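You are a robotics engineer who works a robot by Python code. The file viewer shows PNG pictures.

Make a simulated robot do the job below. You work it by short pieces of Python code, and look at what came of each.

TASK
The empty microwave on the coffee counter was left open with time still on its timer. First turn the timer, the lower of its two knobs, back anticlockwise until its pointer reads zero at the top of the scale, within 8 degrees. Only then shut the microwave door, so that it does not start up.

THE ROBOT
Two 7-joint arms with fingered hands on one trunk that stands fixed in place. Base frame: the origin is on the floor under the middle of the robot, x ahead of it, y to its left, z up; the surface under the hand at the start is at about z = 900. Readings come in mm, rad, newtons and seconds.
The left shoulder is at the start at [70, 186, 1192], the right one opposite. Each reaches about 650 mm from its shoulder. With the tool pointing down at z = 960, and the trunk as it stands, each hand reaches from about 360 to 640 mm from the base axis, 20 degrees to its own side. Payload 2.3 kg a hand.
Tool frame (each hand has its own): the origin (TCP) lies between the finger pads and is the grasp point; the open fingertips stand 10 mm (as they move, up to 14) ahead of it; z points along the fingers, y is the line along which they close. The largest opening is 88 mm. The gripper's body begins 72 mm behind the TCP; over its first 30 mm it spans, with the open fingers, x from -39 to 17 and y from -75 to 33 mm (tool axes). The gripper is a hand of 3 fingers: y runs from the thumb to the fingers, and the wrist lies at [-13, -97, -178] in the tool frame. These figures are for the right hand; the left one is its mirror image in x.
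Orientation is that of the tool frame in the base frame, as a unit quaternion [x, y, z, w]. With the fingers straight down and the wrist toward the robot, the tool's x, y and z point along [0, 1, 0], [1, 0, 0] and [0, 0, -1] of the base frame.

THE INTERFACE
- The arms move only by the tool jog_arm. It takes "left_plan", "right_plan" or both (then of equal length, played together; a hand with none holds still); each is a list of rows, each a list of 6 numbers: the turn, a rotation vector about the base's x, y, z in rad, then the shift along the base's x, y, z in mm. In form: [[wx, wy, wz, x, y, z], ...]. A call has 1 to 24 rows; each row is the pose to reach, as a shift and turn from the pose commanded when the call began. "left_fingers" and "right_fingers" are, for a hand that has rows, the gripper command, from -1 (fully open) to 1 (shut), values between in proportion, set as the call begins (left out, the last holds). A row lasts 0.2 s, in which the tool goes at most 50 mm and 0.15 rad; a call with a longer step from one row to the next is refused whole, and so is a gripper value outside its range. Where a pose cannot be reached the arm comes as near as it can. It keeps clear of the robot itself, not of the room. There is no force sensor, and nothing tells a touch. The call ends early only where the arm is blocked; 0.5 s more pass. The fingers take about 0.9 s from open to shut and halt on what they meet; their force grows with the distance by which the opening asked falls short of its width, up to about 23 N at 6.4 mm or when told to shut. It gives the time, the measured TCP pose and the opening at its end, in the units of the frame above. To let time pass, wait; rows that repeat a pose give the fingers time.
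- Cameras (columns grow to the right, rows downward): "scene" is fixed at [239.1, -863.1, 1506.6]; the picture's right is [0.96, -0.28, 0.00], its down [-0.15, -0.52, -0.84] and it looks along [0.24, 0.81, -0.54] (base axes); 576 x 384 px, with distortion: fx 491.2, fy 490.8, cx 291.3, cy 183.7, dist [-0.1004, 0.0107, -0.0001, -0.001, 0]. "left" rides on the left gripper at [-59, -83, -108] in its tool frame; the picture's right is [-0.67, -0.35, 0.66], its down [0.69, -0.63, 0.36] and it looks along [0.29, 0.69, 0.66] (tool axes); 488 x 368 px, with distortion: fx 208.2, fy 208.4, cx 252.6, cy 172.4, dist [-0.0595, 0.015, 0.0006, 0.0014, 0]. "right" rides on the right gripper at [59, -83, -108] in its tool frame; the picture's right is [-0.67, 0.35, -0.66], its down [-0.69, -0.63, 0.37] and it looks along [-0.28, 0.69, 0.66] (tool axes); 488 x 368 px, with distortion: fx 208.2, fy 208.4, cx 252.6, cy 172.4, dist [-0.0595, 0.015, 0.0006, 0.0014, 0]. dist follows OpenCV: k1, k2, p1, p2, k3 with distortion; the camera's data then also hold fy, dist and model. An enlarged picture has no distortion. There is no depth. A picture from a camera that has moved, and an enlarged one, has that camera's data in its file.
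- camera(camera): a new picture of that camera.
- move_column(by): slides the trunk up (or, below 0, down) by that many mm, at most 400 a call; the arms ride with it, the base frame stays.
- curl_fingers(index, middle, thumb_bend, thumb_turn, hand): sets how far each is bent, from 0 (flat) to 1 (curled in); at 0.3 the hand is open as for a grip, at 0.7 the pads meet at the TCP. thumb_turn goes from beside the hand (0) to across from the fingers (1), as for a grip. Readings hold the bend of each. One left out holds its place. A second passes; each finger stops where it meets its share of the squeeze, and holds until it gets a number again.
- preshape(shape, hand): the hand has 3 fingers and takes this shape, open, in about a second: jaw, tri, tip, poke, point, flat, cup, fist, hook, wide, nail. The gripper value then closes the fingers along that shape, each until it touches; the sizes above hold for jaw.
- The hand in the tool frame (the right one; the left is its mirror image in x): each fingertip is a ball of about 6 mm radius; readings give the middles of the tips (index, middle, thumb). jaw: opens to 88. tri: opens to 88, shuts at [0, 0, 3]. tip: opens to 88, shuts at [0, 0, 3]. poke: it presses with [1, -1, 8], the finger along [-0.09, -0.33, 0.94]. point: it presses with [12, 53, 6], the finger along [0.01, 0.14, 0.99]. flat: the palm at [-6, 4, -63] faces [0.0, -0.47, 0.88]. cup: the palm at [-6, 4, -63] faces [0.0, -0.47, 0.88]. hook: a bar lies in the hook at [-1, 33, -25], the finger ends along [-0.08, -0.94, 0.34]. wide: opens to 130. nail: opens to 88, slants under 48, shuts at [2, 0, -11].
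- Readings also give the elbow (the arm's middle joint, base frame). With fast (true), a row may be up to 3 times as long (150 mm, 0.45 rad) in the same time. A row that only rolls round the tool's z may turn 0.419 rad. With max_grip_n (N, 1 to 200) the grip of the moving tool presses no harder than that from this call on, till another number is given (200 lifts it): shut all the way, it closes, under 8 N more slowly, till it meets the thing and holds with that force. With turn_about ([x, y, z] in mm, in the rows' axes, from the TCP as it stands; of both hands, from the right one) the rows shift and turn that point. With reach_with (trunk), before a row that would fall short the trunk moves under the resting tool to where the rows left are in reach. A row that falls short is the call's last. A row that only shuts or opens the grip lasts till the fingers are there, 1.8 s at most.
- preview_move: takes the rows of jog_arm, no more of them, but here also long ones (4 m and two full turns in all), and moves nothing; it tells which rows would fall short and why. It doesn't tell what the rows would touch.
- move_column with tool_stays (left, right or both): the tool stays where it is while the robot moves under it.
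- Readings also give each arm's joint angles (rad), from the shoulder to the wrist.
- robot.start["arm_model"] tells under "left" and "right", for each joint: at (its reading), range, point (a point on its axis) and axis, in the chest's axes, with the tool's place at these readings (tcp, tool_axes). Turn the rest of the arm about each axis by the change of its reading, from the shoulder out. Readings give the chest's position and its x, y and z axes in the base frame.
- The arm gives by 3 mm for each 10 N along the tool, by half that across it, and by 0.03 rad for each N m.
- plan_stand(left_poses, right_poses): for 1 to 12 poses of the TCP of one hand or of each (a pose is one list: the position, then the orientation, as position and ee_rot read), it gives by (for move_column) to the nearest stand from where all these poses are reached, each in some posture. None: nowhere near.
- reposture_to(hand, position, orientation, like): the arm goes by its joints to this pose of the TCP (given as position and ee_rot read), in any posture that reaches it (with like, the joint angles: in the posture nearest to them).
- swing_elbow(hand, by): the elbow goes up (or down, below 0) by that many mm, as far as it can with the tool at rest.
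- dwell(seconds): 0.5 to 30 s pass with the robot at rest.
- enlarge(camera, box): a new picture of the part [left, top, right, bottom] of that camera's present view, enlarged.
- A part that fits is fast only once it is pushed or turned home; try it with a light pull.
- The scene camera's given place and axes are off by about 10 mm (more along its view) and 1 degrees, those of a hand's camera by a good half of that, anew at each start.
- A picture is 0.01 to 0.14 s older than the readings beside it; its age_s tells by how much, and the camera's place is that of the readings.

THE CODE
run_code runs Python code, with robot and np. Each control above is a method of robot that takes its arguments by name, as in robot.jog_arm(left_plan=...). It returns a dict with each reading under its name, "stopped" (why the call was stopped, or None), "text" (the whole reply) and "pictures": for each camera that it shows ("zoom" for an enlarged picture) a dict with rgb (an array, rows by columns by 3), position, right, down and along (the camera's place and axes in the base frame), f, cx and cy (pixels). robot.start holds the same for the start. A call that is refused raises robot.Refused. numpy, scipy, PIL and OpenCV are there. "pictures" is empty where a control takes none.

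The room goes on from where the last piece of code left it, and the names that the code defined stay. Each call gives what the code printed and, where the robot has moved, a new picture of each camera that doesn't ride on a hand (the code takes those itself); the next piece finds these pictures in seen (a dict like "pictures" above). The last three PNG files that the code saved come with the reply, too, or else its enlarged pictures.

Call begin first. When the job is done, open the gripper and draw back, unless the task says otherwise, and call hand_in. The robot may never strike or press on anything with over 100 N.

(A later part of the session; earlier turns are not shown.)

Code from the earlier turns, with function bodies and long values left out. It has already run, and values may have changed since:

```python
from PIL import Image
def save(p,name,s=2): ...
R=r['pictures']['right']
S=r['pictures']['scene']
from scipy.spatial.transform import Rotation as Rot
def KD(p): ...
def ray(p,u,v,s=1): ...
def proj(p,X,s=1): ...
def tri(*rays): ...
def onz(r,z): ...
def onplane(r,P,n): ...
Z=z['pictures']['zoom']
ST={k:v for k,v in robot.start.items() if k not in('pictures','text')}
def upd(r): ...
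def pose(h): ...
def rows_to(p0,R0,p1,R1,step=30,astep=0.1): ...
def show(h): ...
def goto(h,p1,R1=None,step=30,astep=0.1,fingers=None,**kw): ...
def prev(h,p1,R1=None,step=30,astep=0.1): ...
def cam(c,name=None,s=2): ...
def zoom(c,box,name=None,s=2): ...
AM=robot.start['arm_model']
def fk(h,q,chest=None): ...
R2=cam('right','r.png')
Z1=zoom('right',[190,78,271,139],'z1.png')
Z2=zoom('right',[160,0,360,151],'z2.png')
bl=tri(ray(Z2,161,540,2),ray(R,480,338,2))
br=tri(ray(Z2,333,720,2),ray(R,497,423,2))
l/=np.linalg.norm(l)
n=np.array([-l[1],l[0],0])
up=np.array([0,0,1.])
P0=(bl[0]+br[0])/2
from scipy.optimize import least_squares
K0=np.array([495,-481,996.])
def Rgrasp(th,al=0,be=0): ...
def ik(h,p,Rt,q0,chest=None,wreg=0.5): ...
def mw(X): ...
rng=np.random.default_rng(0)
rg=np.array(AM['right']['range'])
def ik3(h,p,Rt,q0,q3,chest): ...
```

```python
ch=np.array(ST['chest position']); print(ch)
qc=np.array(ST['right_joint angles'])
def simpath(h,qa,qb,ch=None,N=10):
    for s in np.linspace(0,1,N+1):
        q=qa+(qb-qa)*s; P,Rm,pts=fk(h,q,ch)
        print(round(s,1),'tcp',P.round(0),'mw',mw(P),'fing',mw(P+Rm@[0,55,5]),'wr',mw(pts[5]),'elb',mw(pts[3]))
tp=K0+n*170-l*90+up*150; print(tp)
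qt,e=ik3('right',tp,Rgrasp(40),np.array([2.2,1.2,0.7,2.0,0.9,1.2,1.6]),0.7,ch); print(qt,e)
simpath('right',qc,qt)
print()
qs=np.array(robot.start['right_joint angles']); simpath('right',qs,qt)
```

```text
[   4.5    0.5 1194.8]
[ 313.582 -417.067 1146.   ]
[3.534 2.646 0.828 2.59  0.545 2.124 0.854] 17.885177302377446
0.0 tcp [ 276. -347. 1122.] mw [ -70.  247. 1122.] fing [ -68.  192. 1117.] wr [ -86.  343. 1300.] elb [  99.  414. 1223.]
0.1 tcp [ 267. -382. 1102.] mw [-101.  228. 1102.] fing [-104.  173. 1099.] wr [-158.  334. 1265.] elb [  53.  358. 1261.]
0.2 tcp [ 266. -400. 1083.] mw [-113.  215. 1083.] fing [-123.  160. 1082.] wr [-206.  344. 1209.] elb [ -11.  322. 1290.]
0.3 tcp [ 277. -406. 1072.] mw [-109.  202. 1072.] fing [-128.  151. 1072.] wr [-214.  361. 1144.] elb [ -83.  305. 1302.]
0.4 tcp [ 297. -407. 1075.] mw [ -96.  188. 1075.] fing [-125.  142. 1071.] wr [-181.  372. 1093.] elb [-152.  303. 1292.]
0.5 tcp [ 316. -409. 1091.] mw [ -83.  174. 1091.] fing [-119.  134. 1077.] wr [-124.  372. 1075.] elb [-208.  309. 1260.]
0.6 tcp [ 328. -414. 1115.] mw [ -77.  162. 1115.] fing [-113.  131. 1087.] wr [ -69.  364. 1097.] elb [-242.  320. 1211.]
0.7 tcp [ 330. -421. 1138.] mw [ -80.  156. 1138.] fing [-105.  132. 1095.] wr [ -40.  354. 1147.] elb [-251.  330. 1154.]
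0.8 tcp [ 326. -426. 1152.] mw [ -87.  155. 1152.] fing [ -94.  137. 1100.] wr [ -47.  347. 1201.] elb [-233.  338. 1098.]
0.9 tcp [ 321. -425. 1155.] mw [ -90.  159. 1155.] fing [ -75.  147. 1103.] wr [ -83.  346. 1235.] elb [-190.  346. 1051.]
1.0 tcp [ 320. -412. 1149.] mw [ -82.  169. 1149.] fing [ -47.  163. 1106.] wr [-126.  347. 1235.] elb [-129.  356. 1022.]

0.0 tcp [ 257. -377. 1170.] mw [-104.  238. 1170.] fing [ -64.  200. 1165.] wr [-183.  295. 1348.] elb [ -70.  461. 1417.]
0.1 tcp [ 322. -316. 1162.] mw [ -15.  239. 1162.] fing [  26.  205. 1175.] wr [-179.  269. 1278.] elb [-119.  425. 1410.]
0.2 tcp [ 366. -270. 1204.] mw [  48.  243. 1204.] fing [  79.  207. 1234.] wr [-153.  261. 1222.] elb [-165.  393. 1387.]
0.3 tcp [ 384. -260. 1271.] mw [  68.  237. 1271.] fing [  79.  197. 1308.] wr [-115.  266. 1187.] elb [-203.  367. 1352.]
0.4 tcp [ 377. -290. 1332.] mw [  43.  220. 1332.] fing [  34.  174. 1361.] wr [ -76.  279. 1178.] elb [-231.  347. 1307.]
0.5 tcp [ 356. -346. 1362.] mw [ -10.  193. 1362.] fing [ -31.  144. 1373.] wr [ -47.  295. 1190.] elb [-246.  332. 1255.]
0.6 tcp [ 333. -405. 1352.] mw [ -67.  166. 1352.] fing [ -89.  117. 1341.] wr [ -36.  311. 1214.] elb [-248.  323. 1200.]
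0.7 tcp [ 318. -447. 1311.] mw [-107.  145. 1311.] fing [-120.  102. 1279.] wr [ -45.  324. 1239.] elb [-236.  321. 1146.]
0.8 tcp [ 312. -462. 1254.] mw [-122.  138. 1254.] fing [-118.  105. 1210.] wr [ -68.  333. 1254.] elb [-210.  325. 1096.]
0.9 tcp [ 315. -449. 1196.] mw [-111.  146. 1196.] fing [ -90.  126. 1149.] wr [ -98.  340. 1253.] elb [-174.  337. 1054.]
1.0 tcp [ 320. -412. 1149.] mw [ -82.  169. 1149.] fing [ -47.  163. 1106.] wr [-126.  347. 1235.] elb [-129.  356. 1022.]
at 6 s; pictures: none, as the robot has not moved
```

```python
for (dn,dl,du,th,q3) in ((110,-30,100,30,0.7),(120,-40,70,30,0.5)):
    tp=K0+n*dn+l*dl+up*du
    qt,e=ik3('right',tp,Rgrasp(th),np.array([2.2,1.2,0.7,2.0,0.9,1.2,1.6]),q3,ch); print(tp,qt,e)
    simpath('right',qc,qt)
```

```text
[ 398.366 -420.487 1096.   ] [2.512 1.805 0.7   2.297 0.569 1.222 1.755] 1.9067259770223415e-12
0.0 tcp [ 276. -347. 1122.] mw [ -70.  247. 1122.] fing [ -68.  192. 1117.] wr [ -86.  343. 1300.] elb [  99.  414. 1223.]
0.1 tcp [ 270. -385. 1089.] mw [-101.  223. 1089.] fing [-106.  168. 1084.] wr [-136.  322. 1263.] elb [  70.  369. 1238.]
0.2 tcp [ 264. -410. 1053.] mw [-122.  209. 1053.] fing [-135.  156. 1046.] wr [-177.  318. 1215.] elb [  32.  334. 1251.]
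0.3 tcp [ 264. -421. 1017.] mw [-129.  201. 1017.] fing [-150.  151. 1007.] wr [-199.  327. 1160.] elb [ -12.  309. 1260.]
0.4 tcp [ 273. -420.  987.] mw [-122.  195.  987.] fing [-151.  150.  972.] wr [-196.  340. 1108.] elb [ -58.  293. 1263.]
0.5 tcp [ 292. -413.  968.] mw [-103.  187.  968.] fing [-137.  150.  944.] wr [-169.  351. 1068.] elb [-105.  286. 1260.]
0.6 tcp [ 319. -404.  963.] mw [-77. 176. 963.] fing [-110.  148.  929.] wr [-127.  352. 1050.] elb [-148.  287. 1251.]
0.7 tcp [ 349. -397.  975.] mw [-50. 161. 975.] fing [-76. 143. 929.] wr [ -83.  343. 1058.] elb [-188.  295. 1236.]
0.8 tcp [ 376. -395. 1002.] mw [ -29.  144. 1002.] fing [-40. 134. 949.] wr [ -51.  325. 1089.] elb [-223.  307. 1214.]
0.9 tcp [ 395. -402. 1044.] mw [ -20.  126. 1044.] fing [-12. 120. 990.] wr [ -44.  304. 1137.] elb [-250.  325. 1186.]
1.0 tcp [ 398. -420. 1096.] mw [ -30.  110. 1096.] fing [  -2.  105. 1048.] wr [ -67.  288. 1186.] elb [-269.  346. 1154.]
[ 384.235 -419.917 1066.   ] [2.749 2.115 0.5   2.34  0.434 1.279 1.521] 4.3719050417234916e-13
0.0 tcp [ 276. -347. 1122.] mw [ -70.  247. 1122.] fing [ -68.  192. 1117.] wr [ -86.  343. 1300.] elb [  99.  414. 1223.]
0.1 tcp [ 263. -391. 1096.] mw [-109.  224. 1096.] fing [-115.  169. 1091.] wr [-143.  326. 1267.] elb [  65.  365. 1244.]
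0.2 tcp [ 250. -420. 1063.] mw [-139.  211. 1063.] fing [-153.  158. 1057.] wr [-190.  326. 1222.] elb [  18.  328. 1261.]
0.3 tcp [ 244. -433. 1027.] mw [-152.  206. 1027.] fing [-175.  156. 1019.] wr [-216.  338. 1166.] elb [ -35.  303. 1272.]
0.4 tcp [ 250. -433.  995.] mw [-148.  201.  995.] fing [-179.  158.  981.] wr [-214.  354. 1112.] elb [ -91.  291. 1273.]
0.5 tcp [ 268. -425.  973.] mw [-129.  195.  973.] fing [-165.  159.  950.] wr [-186.  364. 1069.] elb [-145.  290. 1263.]
0.6 tcp [ 295. -414.  964.] mw [-101.  185.  964.] fing [-136.  158.  930.] wr [-142.  365. 1047.] elb [-192.  297. 1243.]
0.7 tcp [ 327. -404.  971.] mw [-71. 170. 971.] fing [-98. 153. 926.] wr [ -97.  355. 1052.] elb [-229.  311. 1212.]
0.8 tcp [ 357. -400.  993.] mw [-46. 153. 993.] fing [-58. 143. 941.] wr [ -65.  336. 1079.] elb [-255.  330. 1174.]
0.9 tcp [ 378. -405. 1027.] mw [ -34.  135. 1027.] fing [-27. 129. 973.] wr [ -57.  315. 1119.] elb [-266.  351. 1132.]
1.0 tcp [ 384. -420. 1066.] mw [ -40.  120. 1066.] fing [ -12.  115. 1018.] wr [ -77.  298. 1156.] elb [-263.  374. 1087.]
at 6 s; pictures: none, as the robot has not moved
```

```python
r=upd(robot.move_column(by=80)); print(r['text'])
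R3=cam('right'); Z3=zoom('right',[150,20,330,156],'z3.png')
ch=np.array(ST['chest position'])
tp=K0+n*115-l*30+up*185
qt,e=ik3('right',tp,Rgrasp(30),np.array([2.5,1.8,0.7,2.3,0.57,1.2,1.75]),0.8,ch); print(tp,qt,e)
try:
    r=upd(robot.reposture_to(hand='right',position=list(map(float,tp)),orientation=list(map(float,Rgrasp(30).as_quat())),like=list(map(float,qt)))); print(r['text'])
except robot.Refused as ex: print('refused',ex)
R4=cam('right','r.png')
```

```text
time_s: 7.7
left_position: [319.4, 113.1, 1268.0]
left_ee_rot: [0.708, 0.707, 0.0, -0.001]
left_gripper_width: 87.5
left_shape: jaw
left_bend: [0.3, 0.3, 0.3, 0.97]
left_fingertips: [[-5.0, 49.1, 2.0], [8.7, 51.0, 3.3], [-0.3, -50.8, 0.5]]
left_joint angles: [2.601, 0.773, 1.395, 2.218, 1.847, 1.485, -1.733]
left_elbow: [166.7, 328.4, 1422.9]
right_position: [280.1, -350.4, 1199.7]
right_ee_rot: [0.923, 0.384, -0.003, 0.0]
right_gripper_width: 87.8
right_shape: jaw
right_bend: [0.3, 0.3, 0.3, 0.97]
right_fingertips: [[4.3, 48.5, 1.6], [-9.1, 50.1, 2.3], [-0.3, -50.0, 1.3]]
right_joint angles: [1.642, -0.4, -2.154, 2.433, -1.463, 1.709, 1.932]
right_elbow: [285.5, -117.3, 1298.8]
trunk travel left (down, up): [-830.0, 10.0]
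chest position: [4.2, -0.2, 1271.5]
chest axes: [[1.0, 0.0, -0.0038], [0.0, 1.0, -0.0001], [0.0038, 0.0001, 1.0]]
[ 394.975 -416.812 1181.   ] [2.435 1.783 0.8   2.324 0.601 1.247 1.773] 1.826846601161362e-13
time_s: 12.5
left_position: [319.6, 111.4, 1269.2]
left_ee_rot: [0.708, 0.707, 0.0, -0.001]
left_gripper_width: 87.5
left_shape: jaw
left_bend: [0.3, 0.3, 0.3, 0.97]
left_fingertips: [[-5.0, 49.1, 2.0], [8.7, 51.0, 3.3], [-0.3, -50.8, 0.5]]
left_joint angles: [2.595, 0.773, 1.401, 2.208, 1.845, 1.492, -1.742]
left_elbow: [165.8, 328.7, 1422.1]
right_position: [394.6, -418.4, 1180.9]
right_ee_rot: [-0.08, 0.703, -0.569, 0.419]
right_gripper_width: 87.8
right_shape: jaw
right_bend: [0.3, 0.3, 0.3, 0.97]
right_fingertips: [[4.3, 48.5, 1.6], [-9.1, 50.1, 2.3], [-0.3, -50.0, 1.3]]
right_joint angles: [2.416, 1.78, 0.833, 2.346, 0.611, 1.267, 1.777]
right_elbow: [62.6, -410.9, 1232.7]
trunk travel left (down, up): [-830.0, 10.0]
chest position: [2.7, -1.1, 1269.8]
chest axes: [[1.0, 0.0, -0.0027], [0.0, 1.0, 0.0016], [0.0027, -0.0016, 1.0]]
at 12 s; pictures: scene, z3.png, r.png
```

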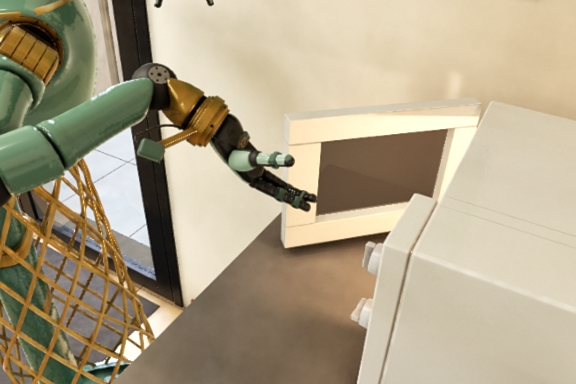

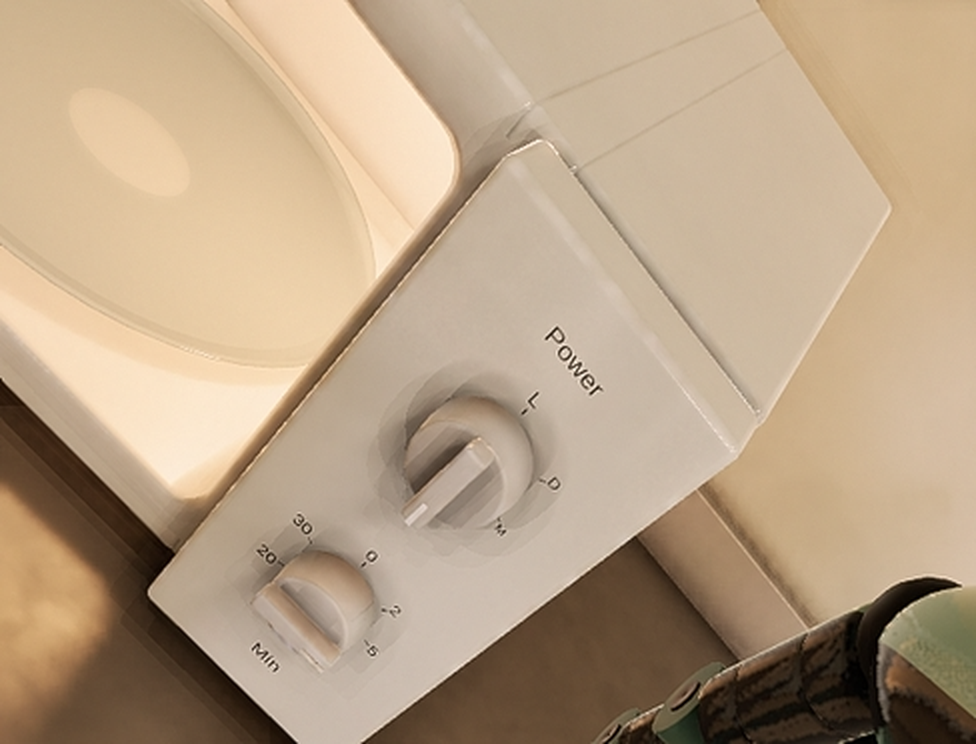

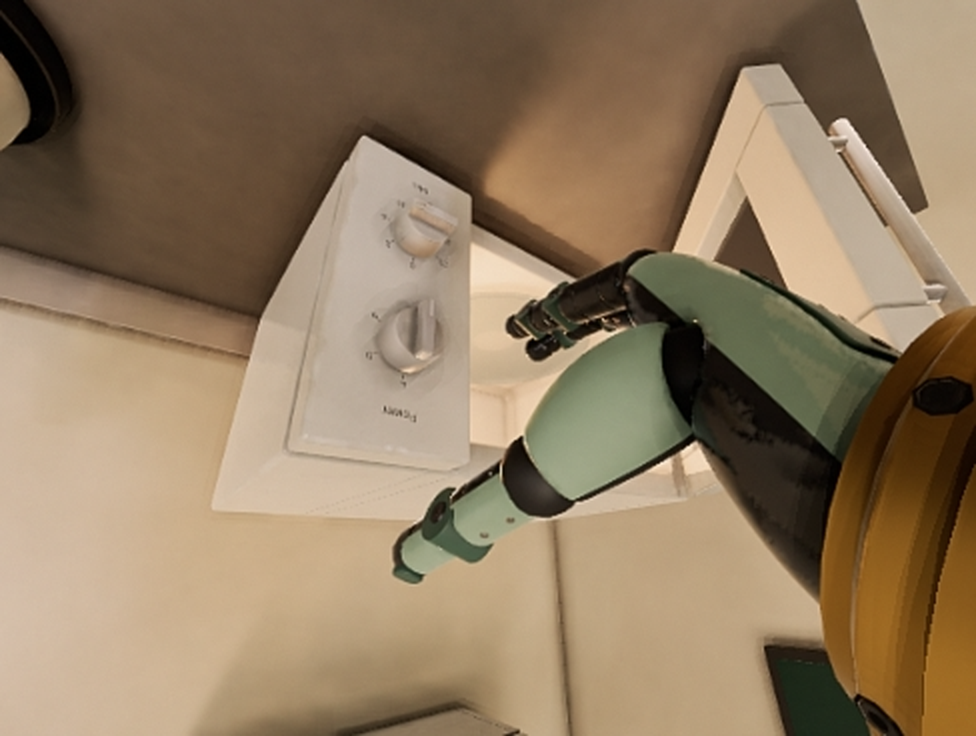

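```python
Z4=zoom('right',[150,60,270,150],'z4.png')
r=upd(robot.move_column(by=-185)); show('right'); show('left'); print(ST['chest position'])
R5=cam('right','r.png')
uv=proj(R5,K0+n*10)[0]; print(uv)
Z5=zoom('right',[uv[0]-55,uv[1]-42,uv[0]+55,uv[1]+42],'z5.png')
```

```text
right pos [ 394.2 -416.3  995.9] quat [-0.08   0.703 -0.569  0.419] w 87.8 q [2.426, 1.789, 0.803, 2.349, 0.588, 1.26, 1.782] elbow [59.7, -412.8, 1054.4] stopped None t 15.3
left pos [ 318.5  110.7 1085.1] quat [ 0.708  0.707  0.    -0.001] w 87.5 q [2.585, 0.777, 1.4, 2.222, 1.833, 1.487, -1.73] elbow [169.8, 329.6, 1240.5] stopped None t 15.3
[3.6, -1.5, 1089.5]
[209.63 238.76]
at 15 s; pictures: scene, z4.png, r.png, z5.png
```

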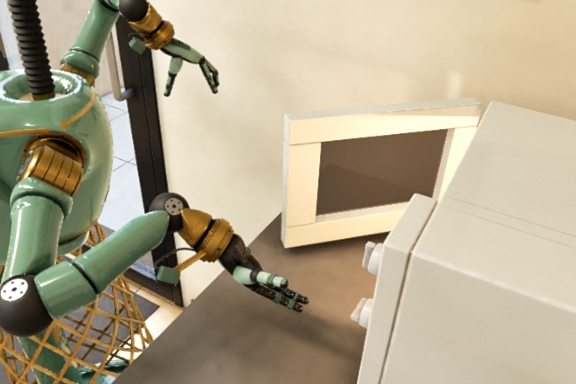

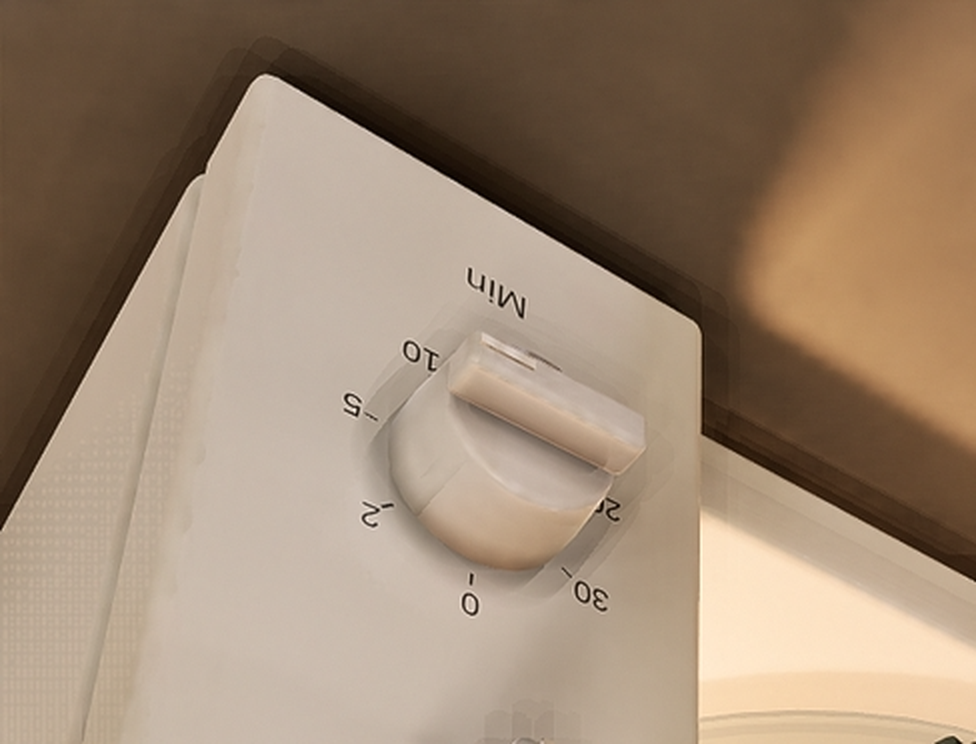

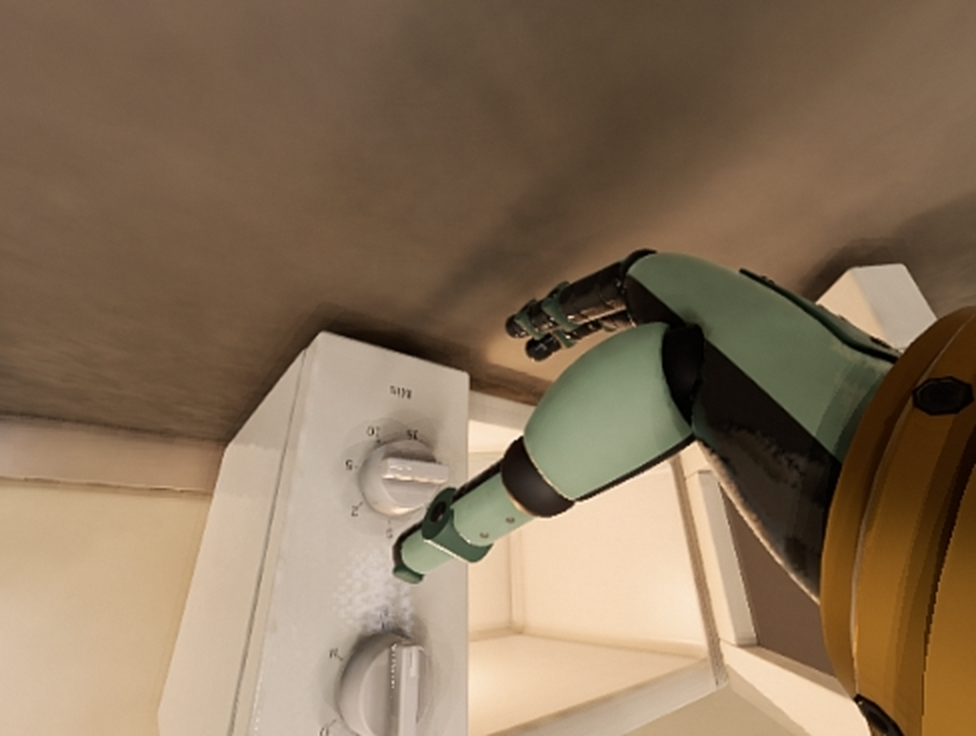

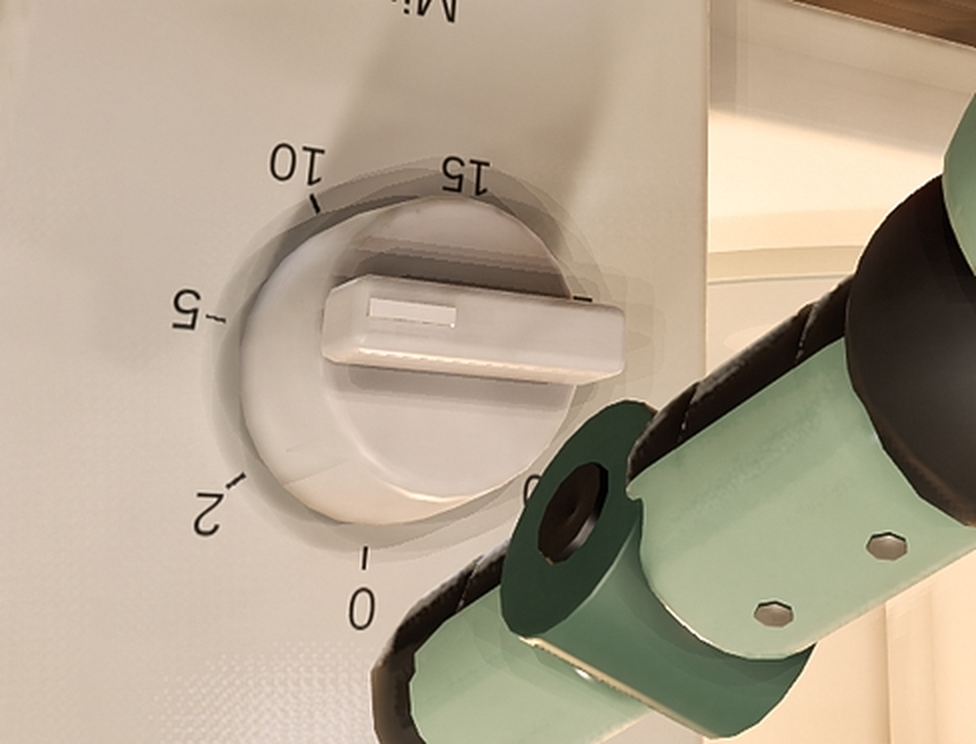

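```python
r=upd(robot.move_column(by=-45,tool_stays='right')); show('right'); print(ST['chest position'])
def look(name,half=55):
    p=cam('right'); uv=proj(p,K0+n*10)[0]
    z=zoom('right',[uv[0]-half,uv[1]-half*0.755,uv[0]+half,uv[1]+half*0.755],name); z['pose']=pose('right'); z['full']=p; return z
goto('right',K0+n*90+l*5+up*30,Rgrasp(0)); Z6=look('z6.png')
goto('right',K0+n*80+l*0+up*25,Rgrasp(62)); Z7=look('z7.png')
```

```text
right pos [ 394.6 -416.3  996.4] quat [-0.078  0.703 -0.569  0.419] w 87.8 q [2.519, 1.73, 0.927, 2.325, 0.778, 1.372, 1.695] elbow [68.9, -414.5, 1022.9] stopped None t 16.7
[2.6, -0.1, 1044.2]
right pos [ 439.9 -412.  1026.3] quat [ 0.257 -0.659  0.659 -0.255] w 87.8 q [2.45, 1.171, 0.873, 1.986, 0.977, 1.538, 1.545] elbow [144.4, -390.8, 1114.3] stopped None t 18.3
  err [ 2.248 -0.543  0.3  ] 0.28
right pos [ 439.6 -421.7 1018.3] quat [ 0.12   0.696 -0.433  0.56 ] w 87.8 q [2.496, 1.761, 0.904, 2.173, 0.661, 0.906, 2.089] elbow [65.0, -417.8, 1015.4] stopped None t 20.9
  err [-1.158  0.497 -2.7  ] 0.24
at 21 s; pictures: scene, z6.png, z7.png
```

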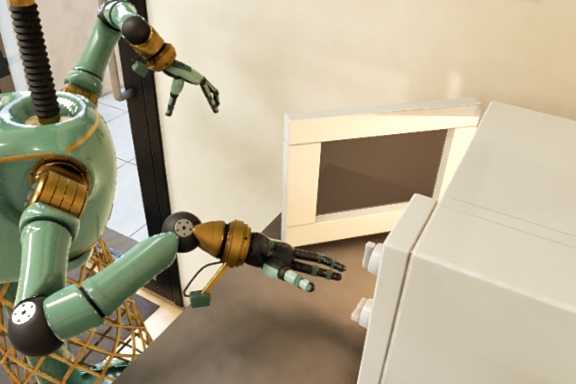

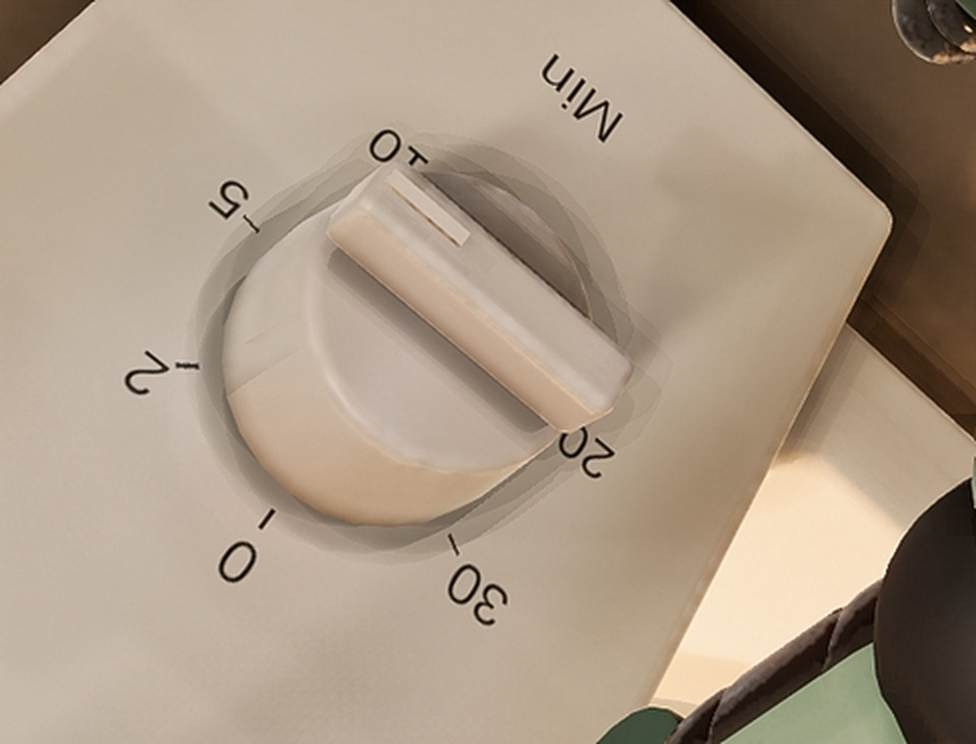

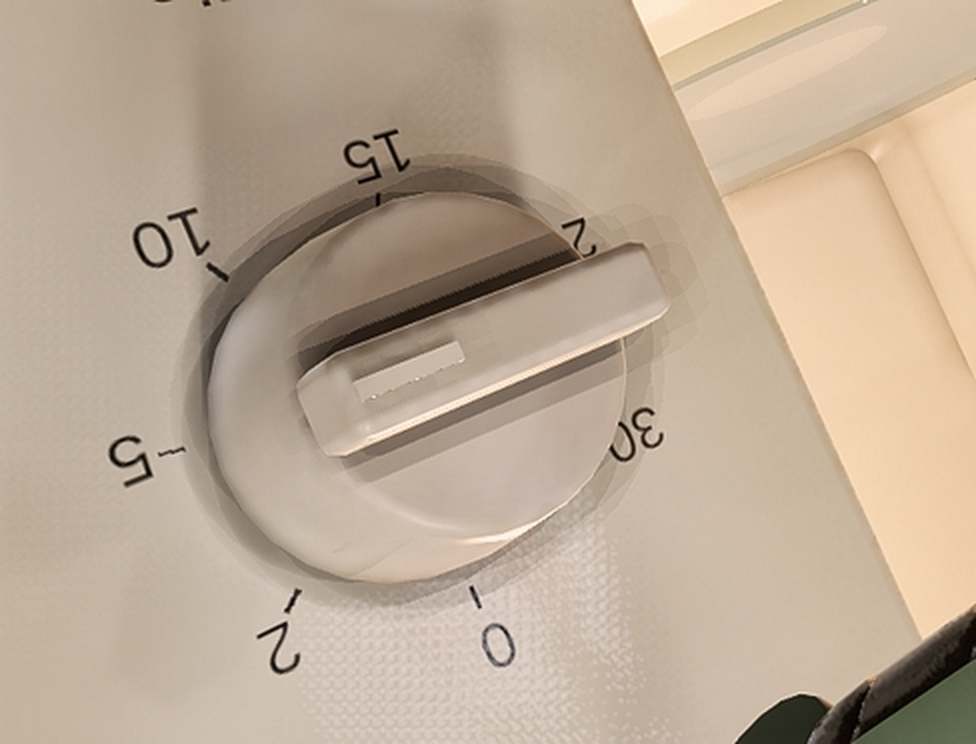

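```python
obs=[(Z1,{0:(600,261),50:(645,385),100:(590,480),250:(376,269),300:(459,199),'pi':(443,481),'po':(492,535)}),
(Z2,{0:(392,497),50:(410,547),100:(386,583),250:(304,499),300:(337,473),'Lw':(583,315),'Dw':(595,392),'Mw':(543,439)}),
(Z3,{0:(364,565),50:(385,610),100:(364,645),250:(281,563),300:(311,539),'Lw':(524,412),'Dw':(542,480),'Mw':(497,521)}),
(Z4,{0:(471,579),50:(387,506),100:(371,416),300:(566,572),'po':(483,337),'pi':(533,362)}),
(Z5,{0:(365,558),50:(236,480),100:(215,319),150:(315,203),'po':(369,306),'pi':(455,316)}),
(Z6,{0:(267,519),50:(187,366),100:(251,223),300:(454,545),'po':(393,175),'pi':(465,238)}),
(Z7,{0:(476,597),50:(294,601),100:(172,451),150:(217,272),'po':(358,390),'pi':(461,351)}),
(R4,{'Lw':(405,376),'Dw':(375,353),'Mw':(380,319)})]
def corr(p,m,d=np.zeros(6)):
    q=dict(p); A=np.stack([p['right'],p['down'],p['along']],1).astype(float)
    U,_,Vt=np.linalg.svd(A); A=U@Vt
    A2=A@Rot.from_rotvec(m[3:6]+d[3:6]).as_matrix()
    q['position']=np.array(p['position'])+A@(m[:3]+d[:3]); q['right'],q['down'],q['along']=A2.T; return q
def model(x,k):
    C=x[6:9]; yaw=x[9]; l_=np.array([np.cos(yaw),np.sin(yaw),0]); n_=np.array([-l_[1],l_[0],0])
    rad=lambda a: np.cos(np.radians(a))*up-np.sin(np.radians(a))*l_
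    if k=='pi': return C+n_*x[12]+rad(x[11])*x[13]
    if k=='po': return C+n_*x[12]+rad(x[11])*x[14]
    if k in('Lw','Dw','Mw'): return C+up*x[15]+rad({'Lw':0,'Dw':x[17],'Mw':2*x[17]}[k])*x[16]
    return C+rad(k*x[18])*x[10]
def res(x,pr=False):
    out=list(x[:3]/4)+list(x[3:6]/0.008)
    for i,(p,o) in enumerate(obs):
        d=x[19+6*i:25+6*i]; out+=list(d[:3]/0.5)+list(d[3:]/0.002)
        q=corr(p,x[:6],d)
        for k,uv in o.items():
            e=proj(q,model(x,k),2)[0]-uv; out+=list(e/1.5)
            if pr: print(i,k,e.round(1),end='; ')
        if pr: print('\n   d',d)
    return np.array(out)
x0=np.r_[np.zeros(6),K0,np.arctan2(l[1],l[0]),24,100,33,6,18,95,26,60,1,np.zeros(6*len(obs))]
s=least_squares(res,x0,x_scale='jac'); x=s.x; res(x,True)
sd=np.sqrt(np.diag(np.linalg.inv(s.jac.T@s.jac)))
print('mount',x[:6],sd[:6]); print('C',x[6:9],sd[6:9],'yaw',np.degrees(x[9]),np.degrees(sd[9])); print(x[10:19],sd[10:19],s.cost)
```

```text
0 0 [-0.3 -0.6]; 0 50 [0.5 1.8]; 0 100 [0.2 0.2]; 0 250 [-0.6 -1.2]; 0 300 [ 0.  -0.1]; 0 pi [-0.3 -0.8]; 0 po [0.5 0.7]; 
   d [-0.003  0.002 -0.125  0.    -0.     0.   ]
1 0 [-0.3 -0.1]; 1 50 [-0.3 -0.3]; 1 100 [1.9 0.4]; 1 250 [-0.6  0.7]; 1 300 [-0.7 -0.4]; 1 Lw [ 0.1 -1.1]; 1 Dw [0. 1.]; 1 Mw [-0.1  0.2]; 
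   d [ 0.009  0.035 -0.061 -0.     0.    -0.   ]
2 0 [-0.6 -0.4]; 2 50 [-0.9  0.4]; 2 100 [ 2.6 -2. ]; 2 250 [-0.1  0.4]; 2 300 [-1.1  1.4]; 2 Lw [-0.4  0.1]; 2 Dw [-0.5  1.4]; 2 Mw [ 1.3 -1.3]; 
   d [ 0.071  0.015  0.063  0.     0.001 -0.   ]
3 0 [ 0.2 -0.4]; 3 50 [-0.2 -0.8]; 3 100 [-0.3  0. ]; 3 300 [0.1 0.3]; 3 po [-1.  -1.3]; 3 pi [1.6 1.8]; 
   d [ 0.115 -0.224 -0.072  0.001  0.     0.001]
4 0 [-0.1 -0.2]; 4 50 [-0.5  0.9]; 4 100 [ 0.4 -1. ]; 4 150 [-0.4  0.4]; 4 po [1.9 0.1]; 4 pi [-1.2 -0. ]; 
   d [ 0.245  0.149  0.028 -0.001  0.    -0.   ]
5 0 [0.5 0.3]; 5 50 [ 0.4 -0.2]; 5 100 [0.2 0.4]; 5 300 [-0.2  0.2]; 5 po [-1.1 -0.7]; 5 pi [0.1 0.1]; 
   d [-0.064  0.05   0.004 -0.     0.    -0.001]
6 0 [-0.2 -0.6]; 6 50 [-0.9 -0.2]; 6 100 [0.1 0.9]; 6 150 [1.  0.6]; 6 po [1.1 0.2]; 6 pi [-1.4 -0.8]; 
   d [-0.326  0.075  0.114 -0.    -0.001 -0.   ]
7 Lw [-0.9  0.4]; 7 Dw [ 1.1 -1.2]; 7 Mw [-0.3  0.6]; 
   d [-0.021 -0.051  0.009  0.    -0.     0.   ]
mount [ 1.674  3.231 -2.536  0.004  0.011 -0.   ] [0.991 0.818 1.331 0.003 0.003 0.002]
C [ 494.888 -486.596  997.689] [0.949 0.719 0.848] yaw 44.894127540098296 0.4652238344420756
[23.715 90.415 33.745  7.126 17.799 96.748 23.916 59.764  1.001] [0.117 0.499 0.249 0.281 0.305 0.468 0.278 0.566 0.002] 17.944133156526924
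at 21 s; pictures: none, as the robot has not moved
```

```python
from PIL import ImageDraw
XF=x.copy(); MT=x[:6].copy(); K0=x[6:9].copy(); yaw=x[9]; l=np.array([np.cos(yaw),np.sin(yaw),0]); n=np.array([-l[1],l[0],0])
def rad(a): return np.cos(np.radians(a))*up-np.sin(np.radians(a))*l
def over(p,q,name,ang=90.4,circ=((0,20),(20,19)),extra=[]):
    im=Image.fromarray(p['rgb'].astype(np.uint8)); im=im.resize((im.width*2,im.height*2),Image.LANCZOS); d=ImageDraw.Draw(im)
    for (dn,r_),c in zip(circ,('red','blue','green')):
        uv=proj(q,[K0+n*dn+rad(a)*r_ for a in range(0,361,6)],2)
        for u in uv: d.ellipse([u[0]-1,u[1]-1,u[0]+1,u[1]+1],fill=c)
    for dn in (20,33):
        uv=proj(q,[K0+n*dn+rad(ang)*a+rad(ang+90)*b for a,b in((20,4.5),(20,-4.5),(-20,-4.5),(-20,4.5),(20,4.5))],2); d.line([tuple(u) for u in uv],fill='green')
    for X in extra:
        u=proj(q,X,2)[0]; d.ellipse([u[0]-4,u[1]-4,u[0]+4,u[1]+4],outline='red',width=2)
    im.save(name)
over(Z6,corr(Z6,MT,x[19+30:25+30]),'o1.png'); over(Z7,corr(Z7,MT,x[19+36:25+36]),'o2.png')
p_,R_=pose('right'); tips=[p_+R_.apply(t) for t in ST['right_fingertips']]
F=Z7['full']; over(F,corr(F,MT),'o3.png',extra=tips)
```

```text
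at 21 s; pictures: o1.png, o2.png, o3.png
```

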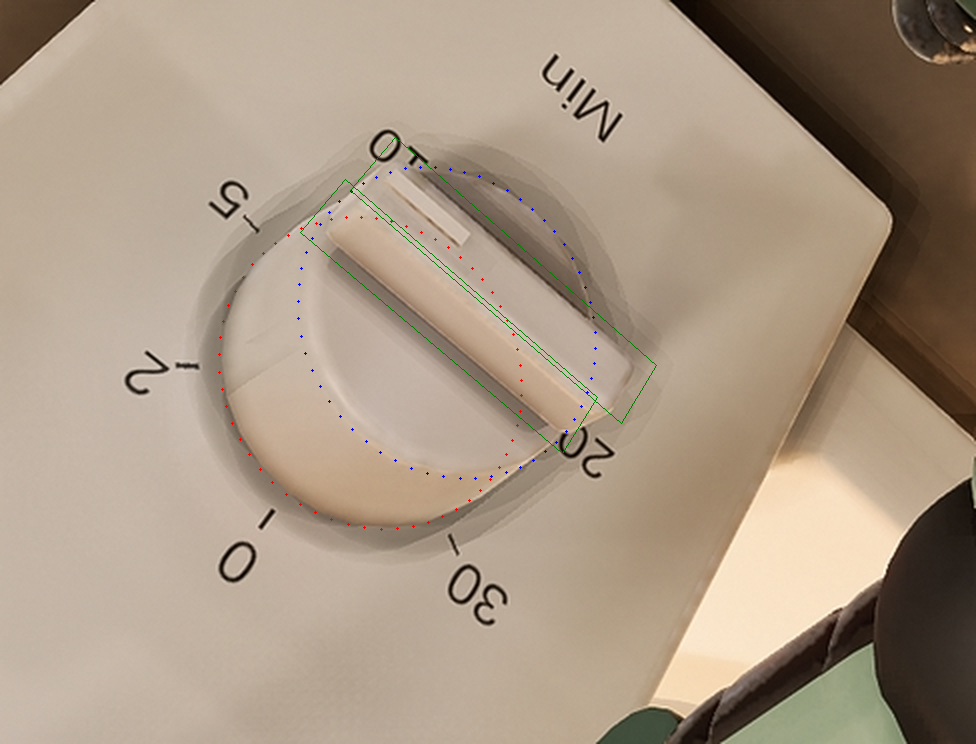

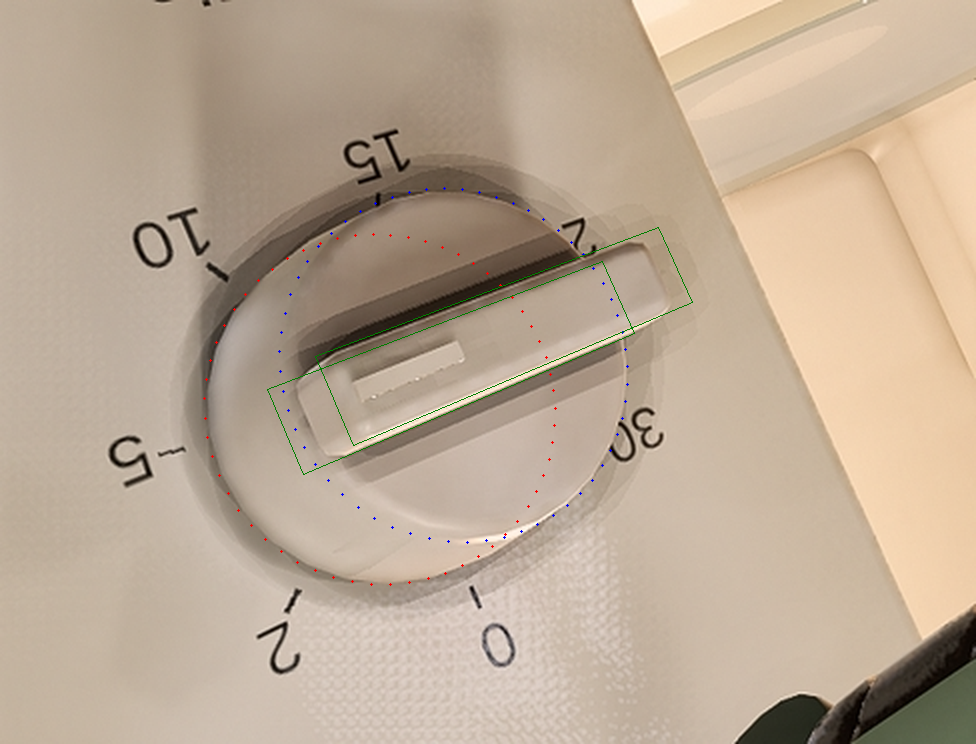

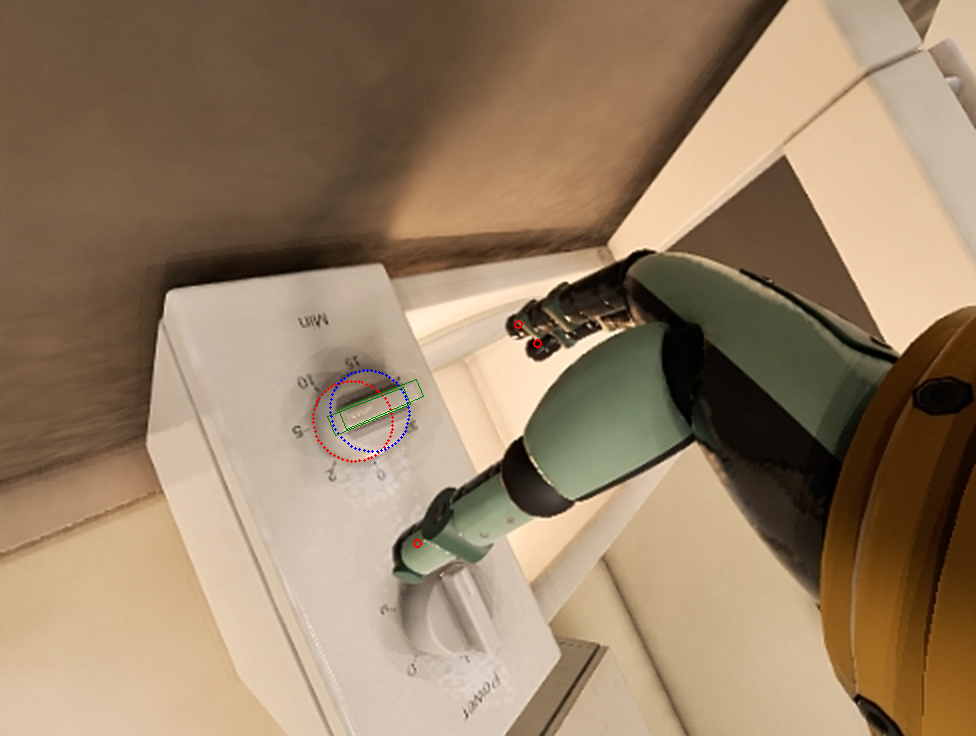

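```python
Z0=[[0,0,0,0,0,0]]
for w in (38,58):
    r=upd(robot.jog_arm(right_plan=Z0*3,right_fingers=1-2*w/88)); print(w,ST['right_gripper_width'],ST['right_fingertips'],ST['right_bend'])
show('right')
p0,R0=pose('right')
G=K0+n*19
rows=rows_to(p0,R0,G,Rgrasp(66),step=30)
for th in np.linspace(66,-24,13)[1:]:
    rows.append(list(map(float,np.r_[(Rgrasp(th)*R0.inv()).as_rotvec(),G-p0])))
print(robot.preview_move(right_plan=rows)['text'])
```

```text
38 37.6 [[5.0, 25.2, 2.6], [-8.8, 25.1, 3.1], [-0.1, -26.2, 1.4]] [0.53, 0.53, 0.54, 1.0]
58 56.7 [[5.2, 33.5, 3.4], [-8.9, 35.4, 3.3], [0.7, -35.6, 1.6]] [0.44, 0.44, 0.45, 0.99]
right pos [ 438.4 -422.1 1020.5] quat [ 0.119  0.697 -0.433  0.559] w 56.7 q [2.498, 1.763, 0.909, 2.175, 0.668, 0.909, 2.08] elbow [65.0, -415.4, 1016.5] stopped None t 23.8
every row is in reach
right fingertips at the last pose, as now bent (base frame): [[471.0, -488.0, 968.0], [480.0, -479.0, 962.0], [494.0, -464.0, 1030.0]]
at 24 s; pictures: scene
```

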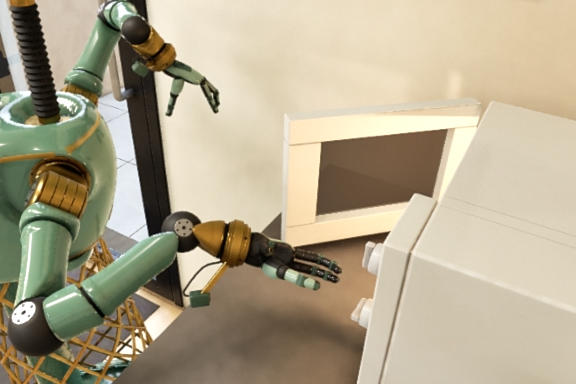

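```python
TH=72
def G(dn,th): return K0+n*dn+Rgrasp(th).apply([1,0,0])
goto('right',G(50,TH),Rgrasp(TH),step=15,fingers=1-2*62/88)
p_,R_=pose('right')
if np.linalg.norm(p_-G(50,TH))>1.2: goto('right',G(50,TH),Rgrasp(TH))
Z8=look('z8.png',half=70)
p_,R_=pose('right'); tips=[p_+R_.apply(t) for t in ST['right_fingertips']]
over(Z8,corr(Z8,MT),'z8.png',circ=((0,19.5),(20,18.5)),extra=tips)
print([np.array([(t-K0)@l,(t-K0)@n,(t-K0)[2]]).round(1) for t in tips])
```

```text
right pos [ 460.5 -451.   995.6] quat [ 0.163  0.686 -0.369  0.605] w 60.9 q [2.494, 1.81, 0.775, 1.974, 0.592, 0.529, 2.159] elbow [62.0, -412.0, 1004.2] stopped None t 24.9
  err [ 1.12   0.394 -1.138] 0.46
right pos [ 459.9 -452.   995.2] quat [ 0.169  0.686 -0.369  0.603] w 60.9 q [2.498, 1.812, 0.777, 1.976, 0.59, 0.541, 2.168] elbow [62.0, -412.0, 1004.2] stopped None t 25.3
  err [ 0.52  -0.606 -1.538] 0.43
[array([ 33. ,  44.8, -18.6]), array([37.1, 45.9, -4.4]), array([-35.2,  48.4,   8.4])]
at 25 s; pictures: scene, z8.png
```

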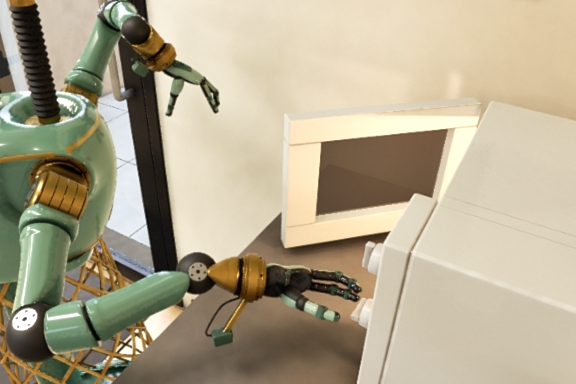

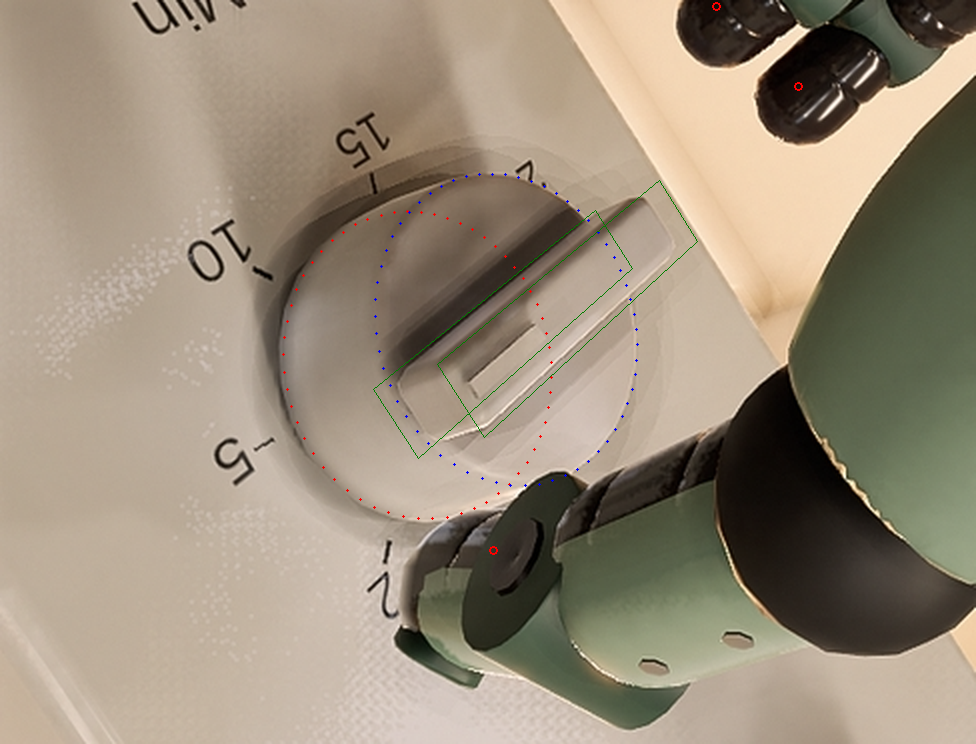

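```python
goto('right',G(17,TH)+up*0.5,Rgrasp(TH),step=8)
p_,R_=pose('right'); tips=[p_+R_.apply(t) for t in ST['right_fingertips']]
print([np.array([(t-K0)@l,(t-K0)@n,(t-K0)[2]]).round(1) for t in tips])
Z9=look('z9.png',half=80)
zoom('scene',[310,255,410,345],'zs.png');
```

```text
right pos [ 482.  -474.1  998.9] quat [ 0.167  0.687 -0.372  0.602] w 60.9 q [2.501, 1.677, 0.71, 1.782, 0.641, 0.408, 2.19] elbow [78.0, -417.0, 1023.5] stopped None t 26.7
  err [-0.671  0.671  1.662] 0.28
[array([ 32.9,  13.5, -15.2]), array([37.1, 14.6, -1. ]), array([-35.1,  17.2,  12.3])]
at 27 s; pictures: scene, z9.png, zs.png
```

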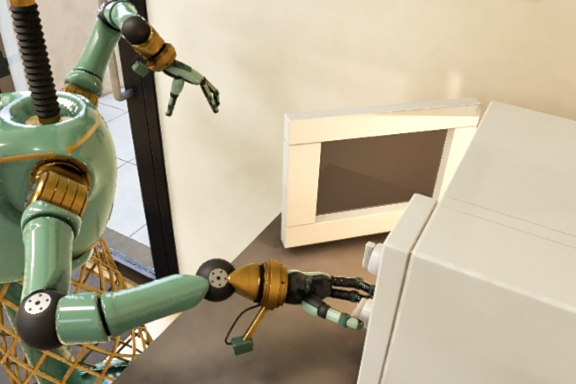

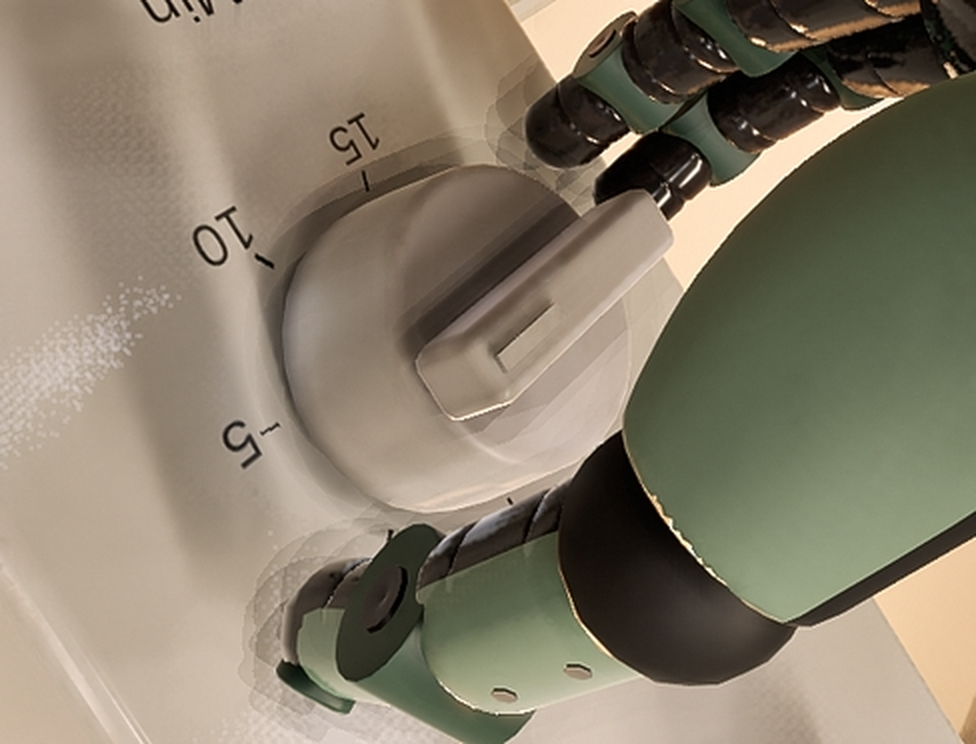

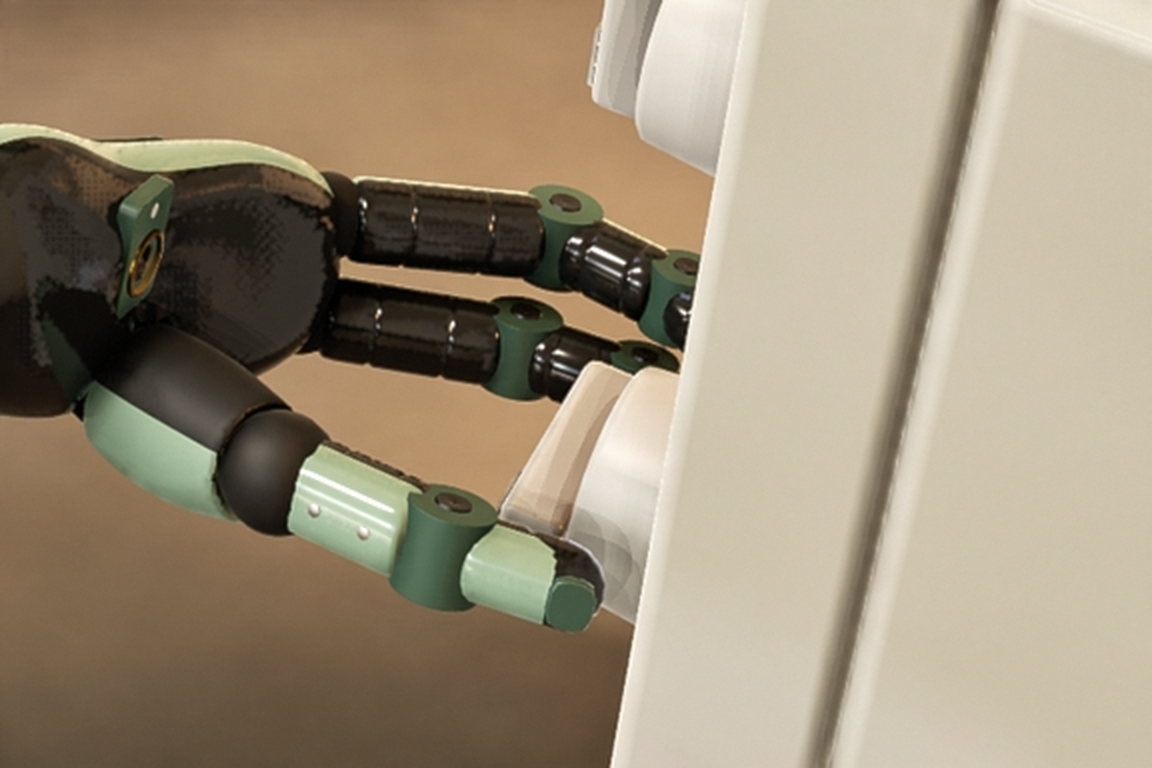

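```python
r=upd(robot.jog_arm(right_plan=[[0,0,0,*map(float,-n*2.2-up*1.0)]])); show('right')
r=upd(robot.jog_arm(right_plan=Z0*2,right_fingers=1,max_grip_n=12)); show('right'); print(ST['right_fingertips'],ST['right_bend'])
def tipsmw():
    p_,R_=pose('right'); tips=[p_+R_.apply(t) for t in ST['right_fingertips']]
    print('tips',[np.array([(t-K0)@l,(t-K0)@n,(t-K0)[2]]).round(1) for t in tips],'tcp',np.array([(p_-K0)@l,(p_-K0)@n,(p_-K0)[2]]).round(1))
tipsmw()
Z10=look('z9.png',half=80)
zoom('scene',[310,255,410,345],'zs.png');
```

```text
right pos [ 482.1 -476.7  996.3] quat [ 0.168  0.686 -0.373  0.602] w 60.9 q [2.501, 1.67, 0.696, 1.766, 0.625, 0.391, 2.21] elbow [78.9, -414.6, 1029.1] stopped None t 27.1
right pos [ 483.1 -475.1  996.8] quat [ 0.166  0.686 -0.371  0.603] w 33.0 q [2.501, 1.672, 0.698, 1.77, 0.628, 0.391, 2.206] elbow [79.6, -416.7, 1027.5] stopped None t 29.1
[[4.8, 23.5, 3.4], [-9.5, 22.4, 2.8], [0.3, -21.5, 1.9]] [0.55, 0.55, 0.55, 1.0]
tips [array([ 20.6,  13. , -12.7]), array([24. , 13.6,  1.2]), array([-20.8,  14.6,   5.5])] tcp [-0.2 16.5 -0.9]
at 29 s; pictures: scene, z9.png, zs.png
```

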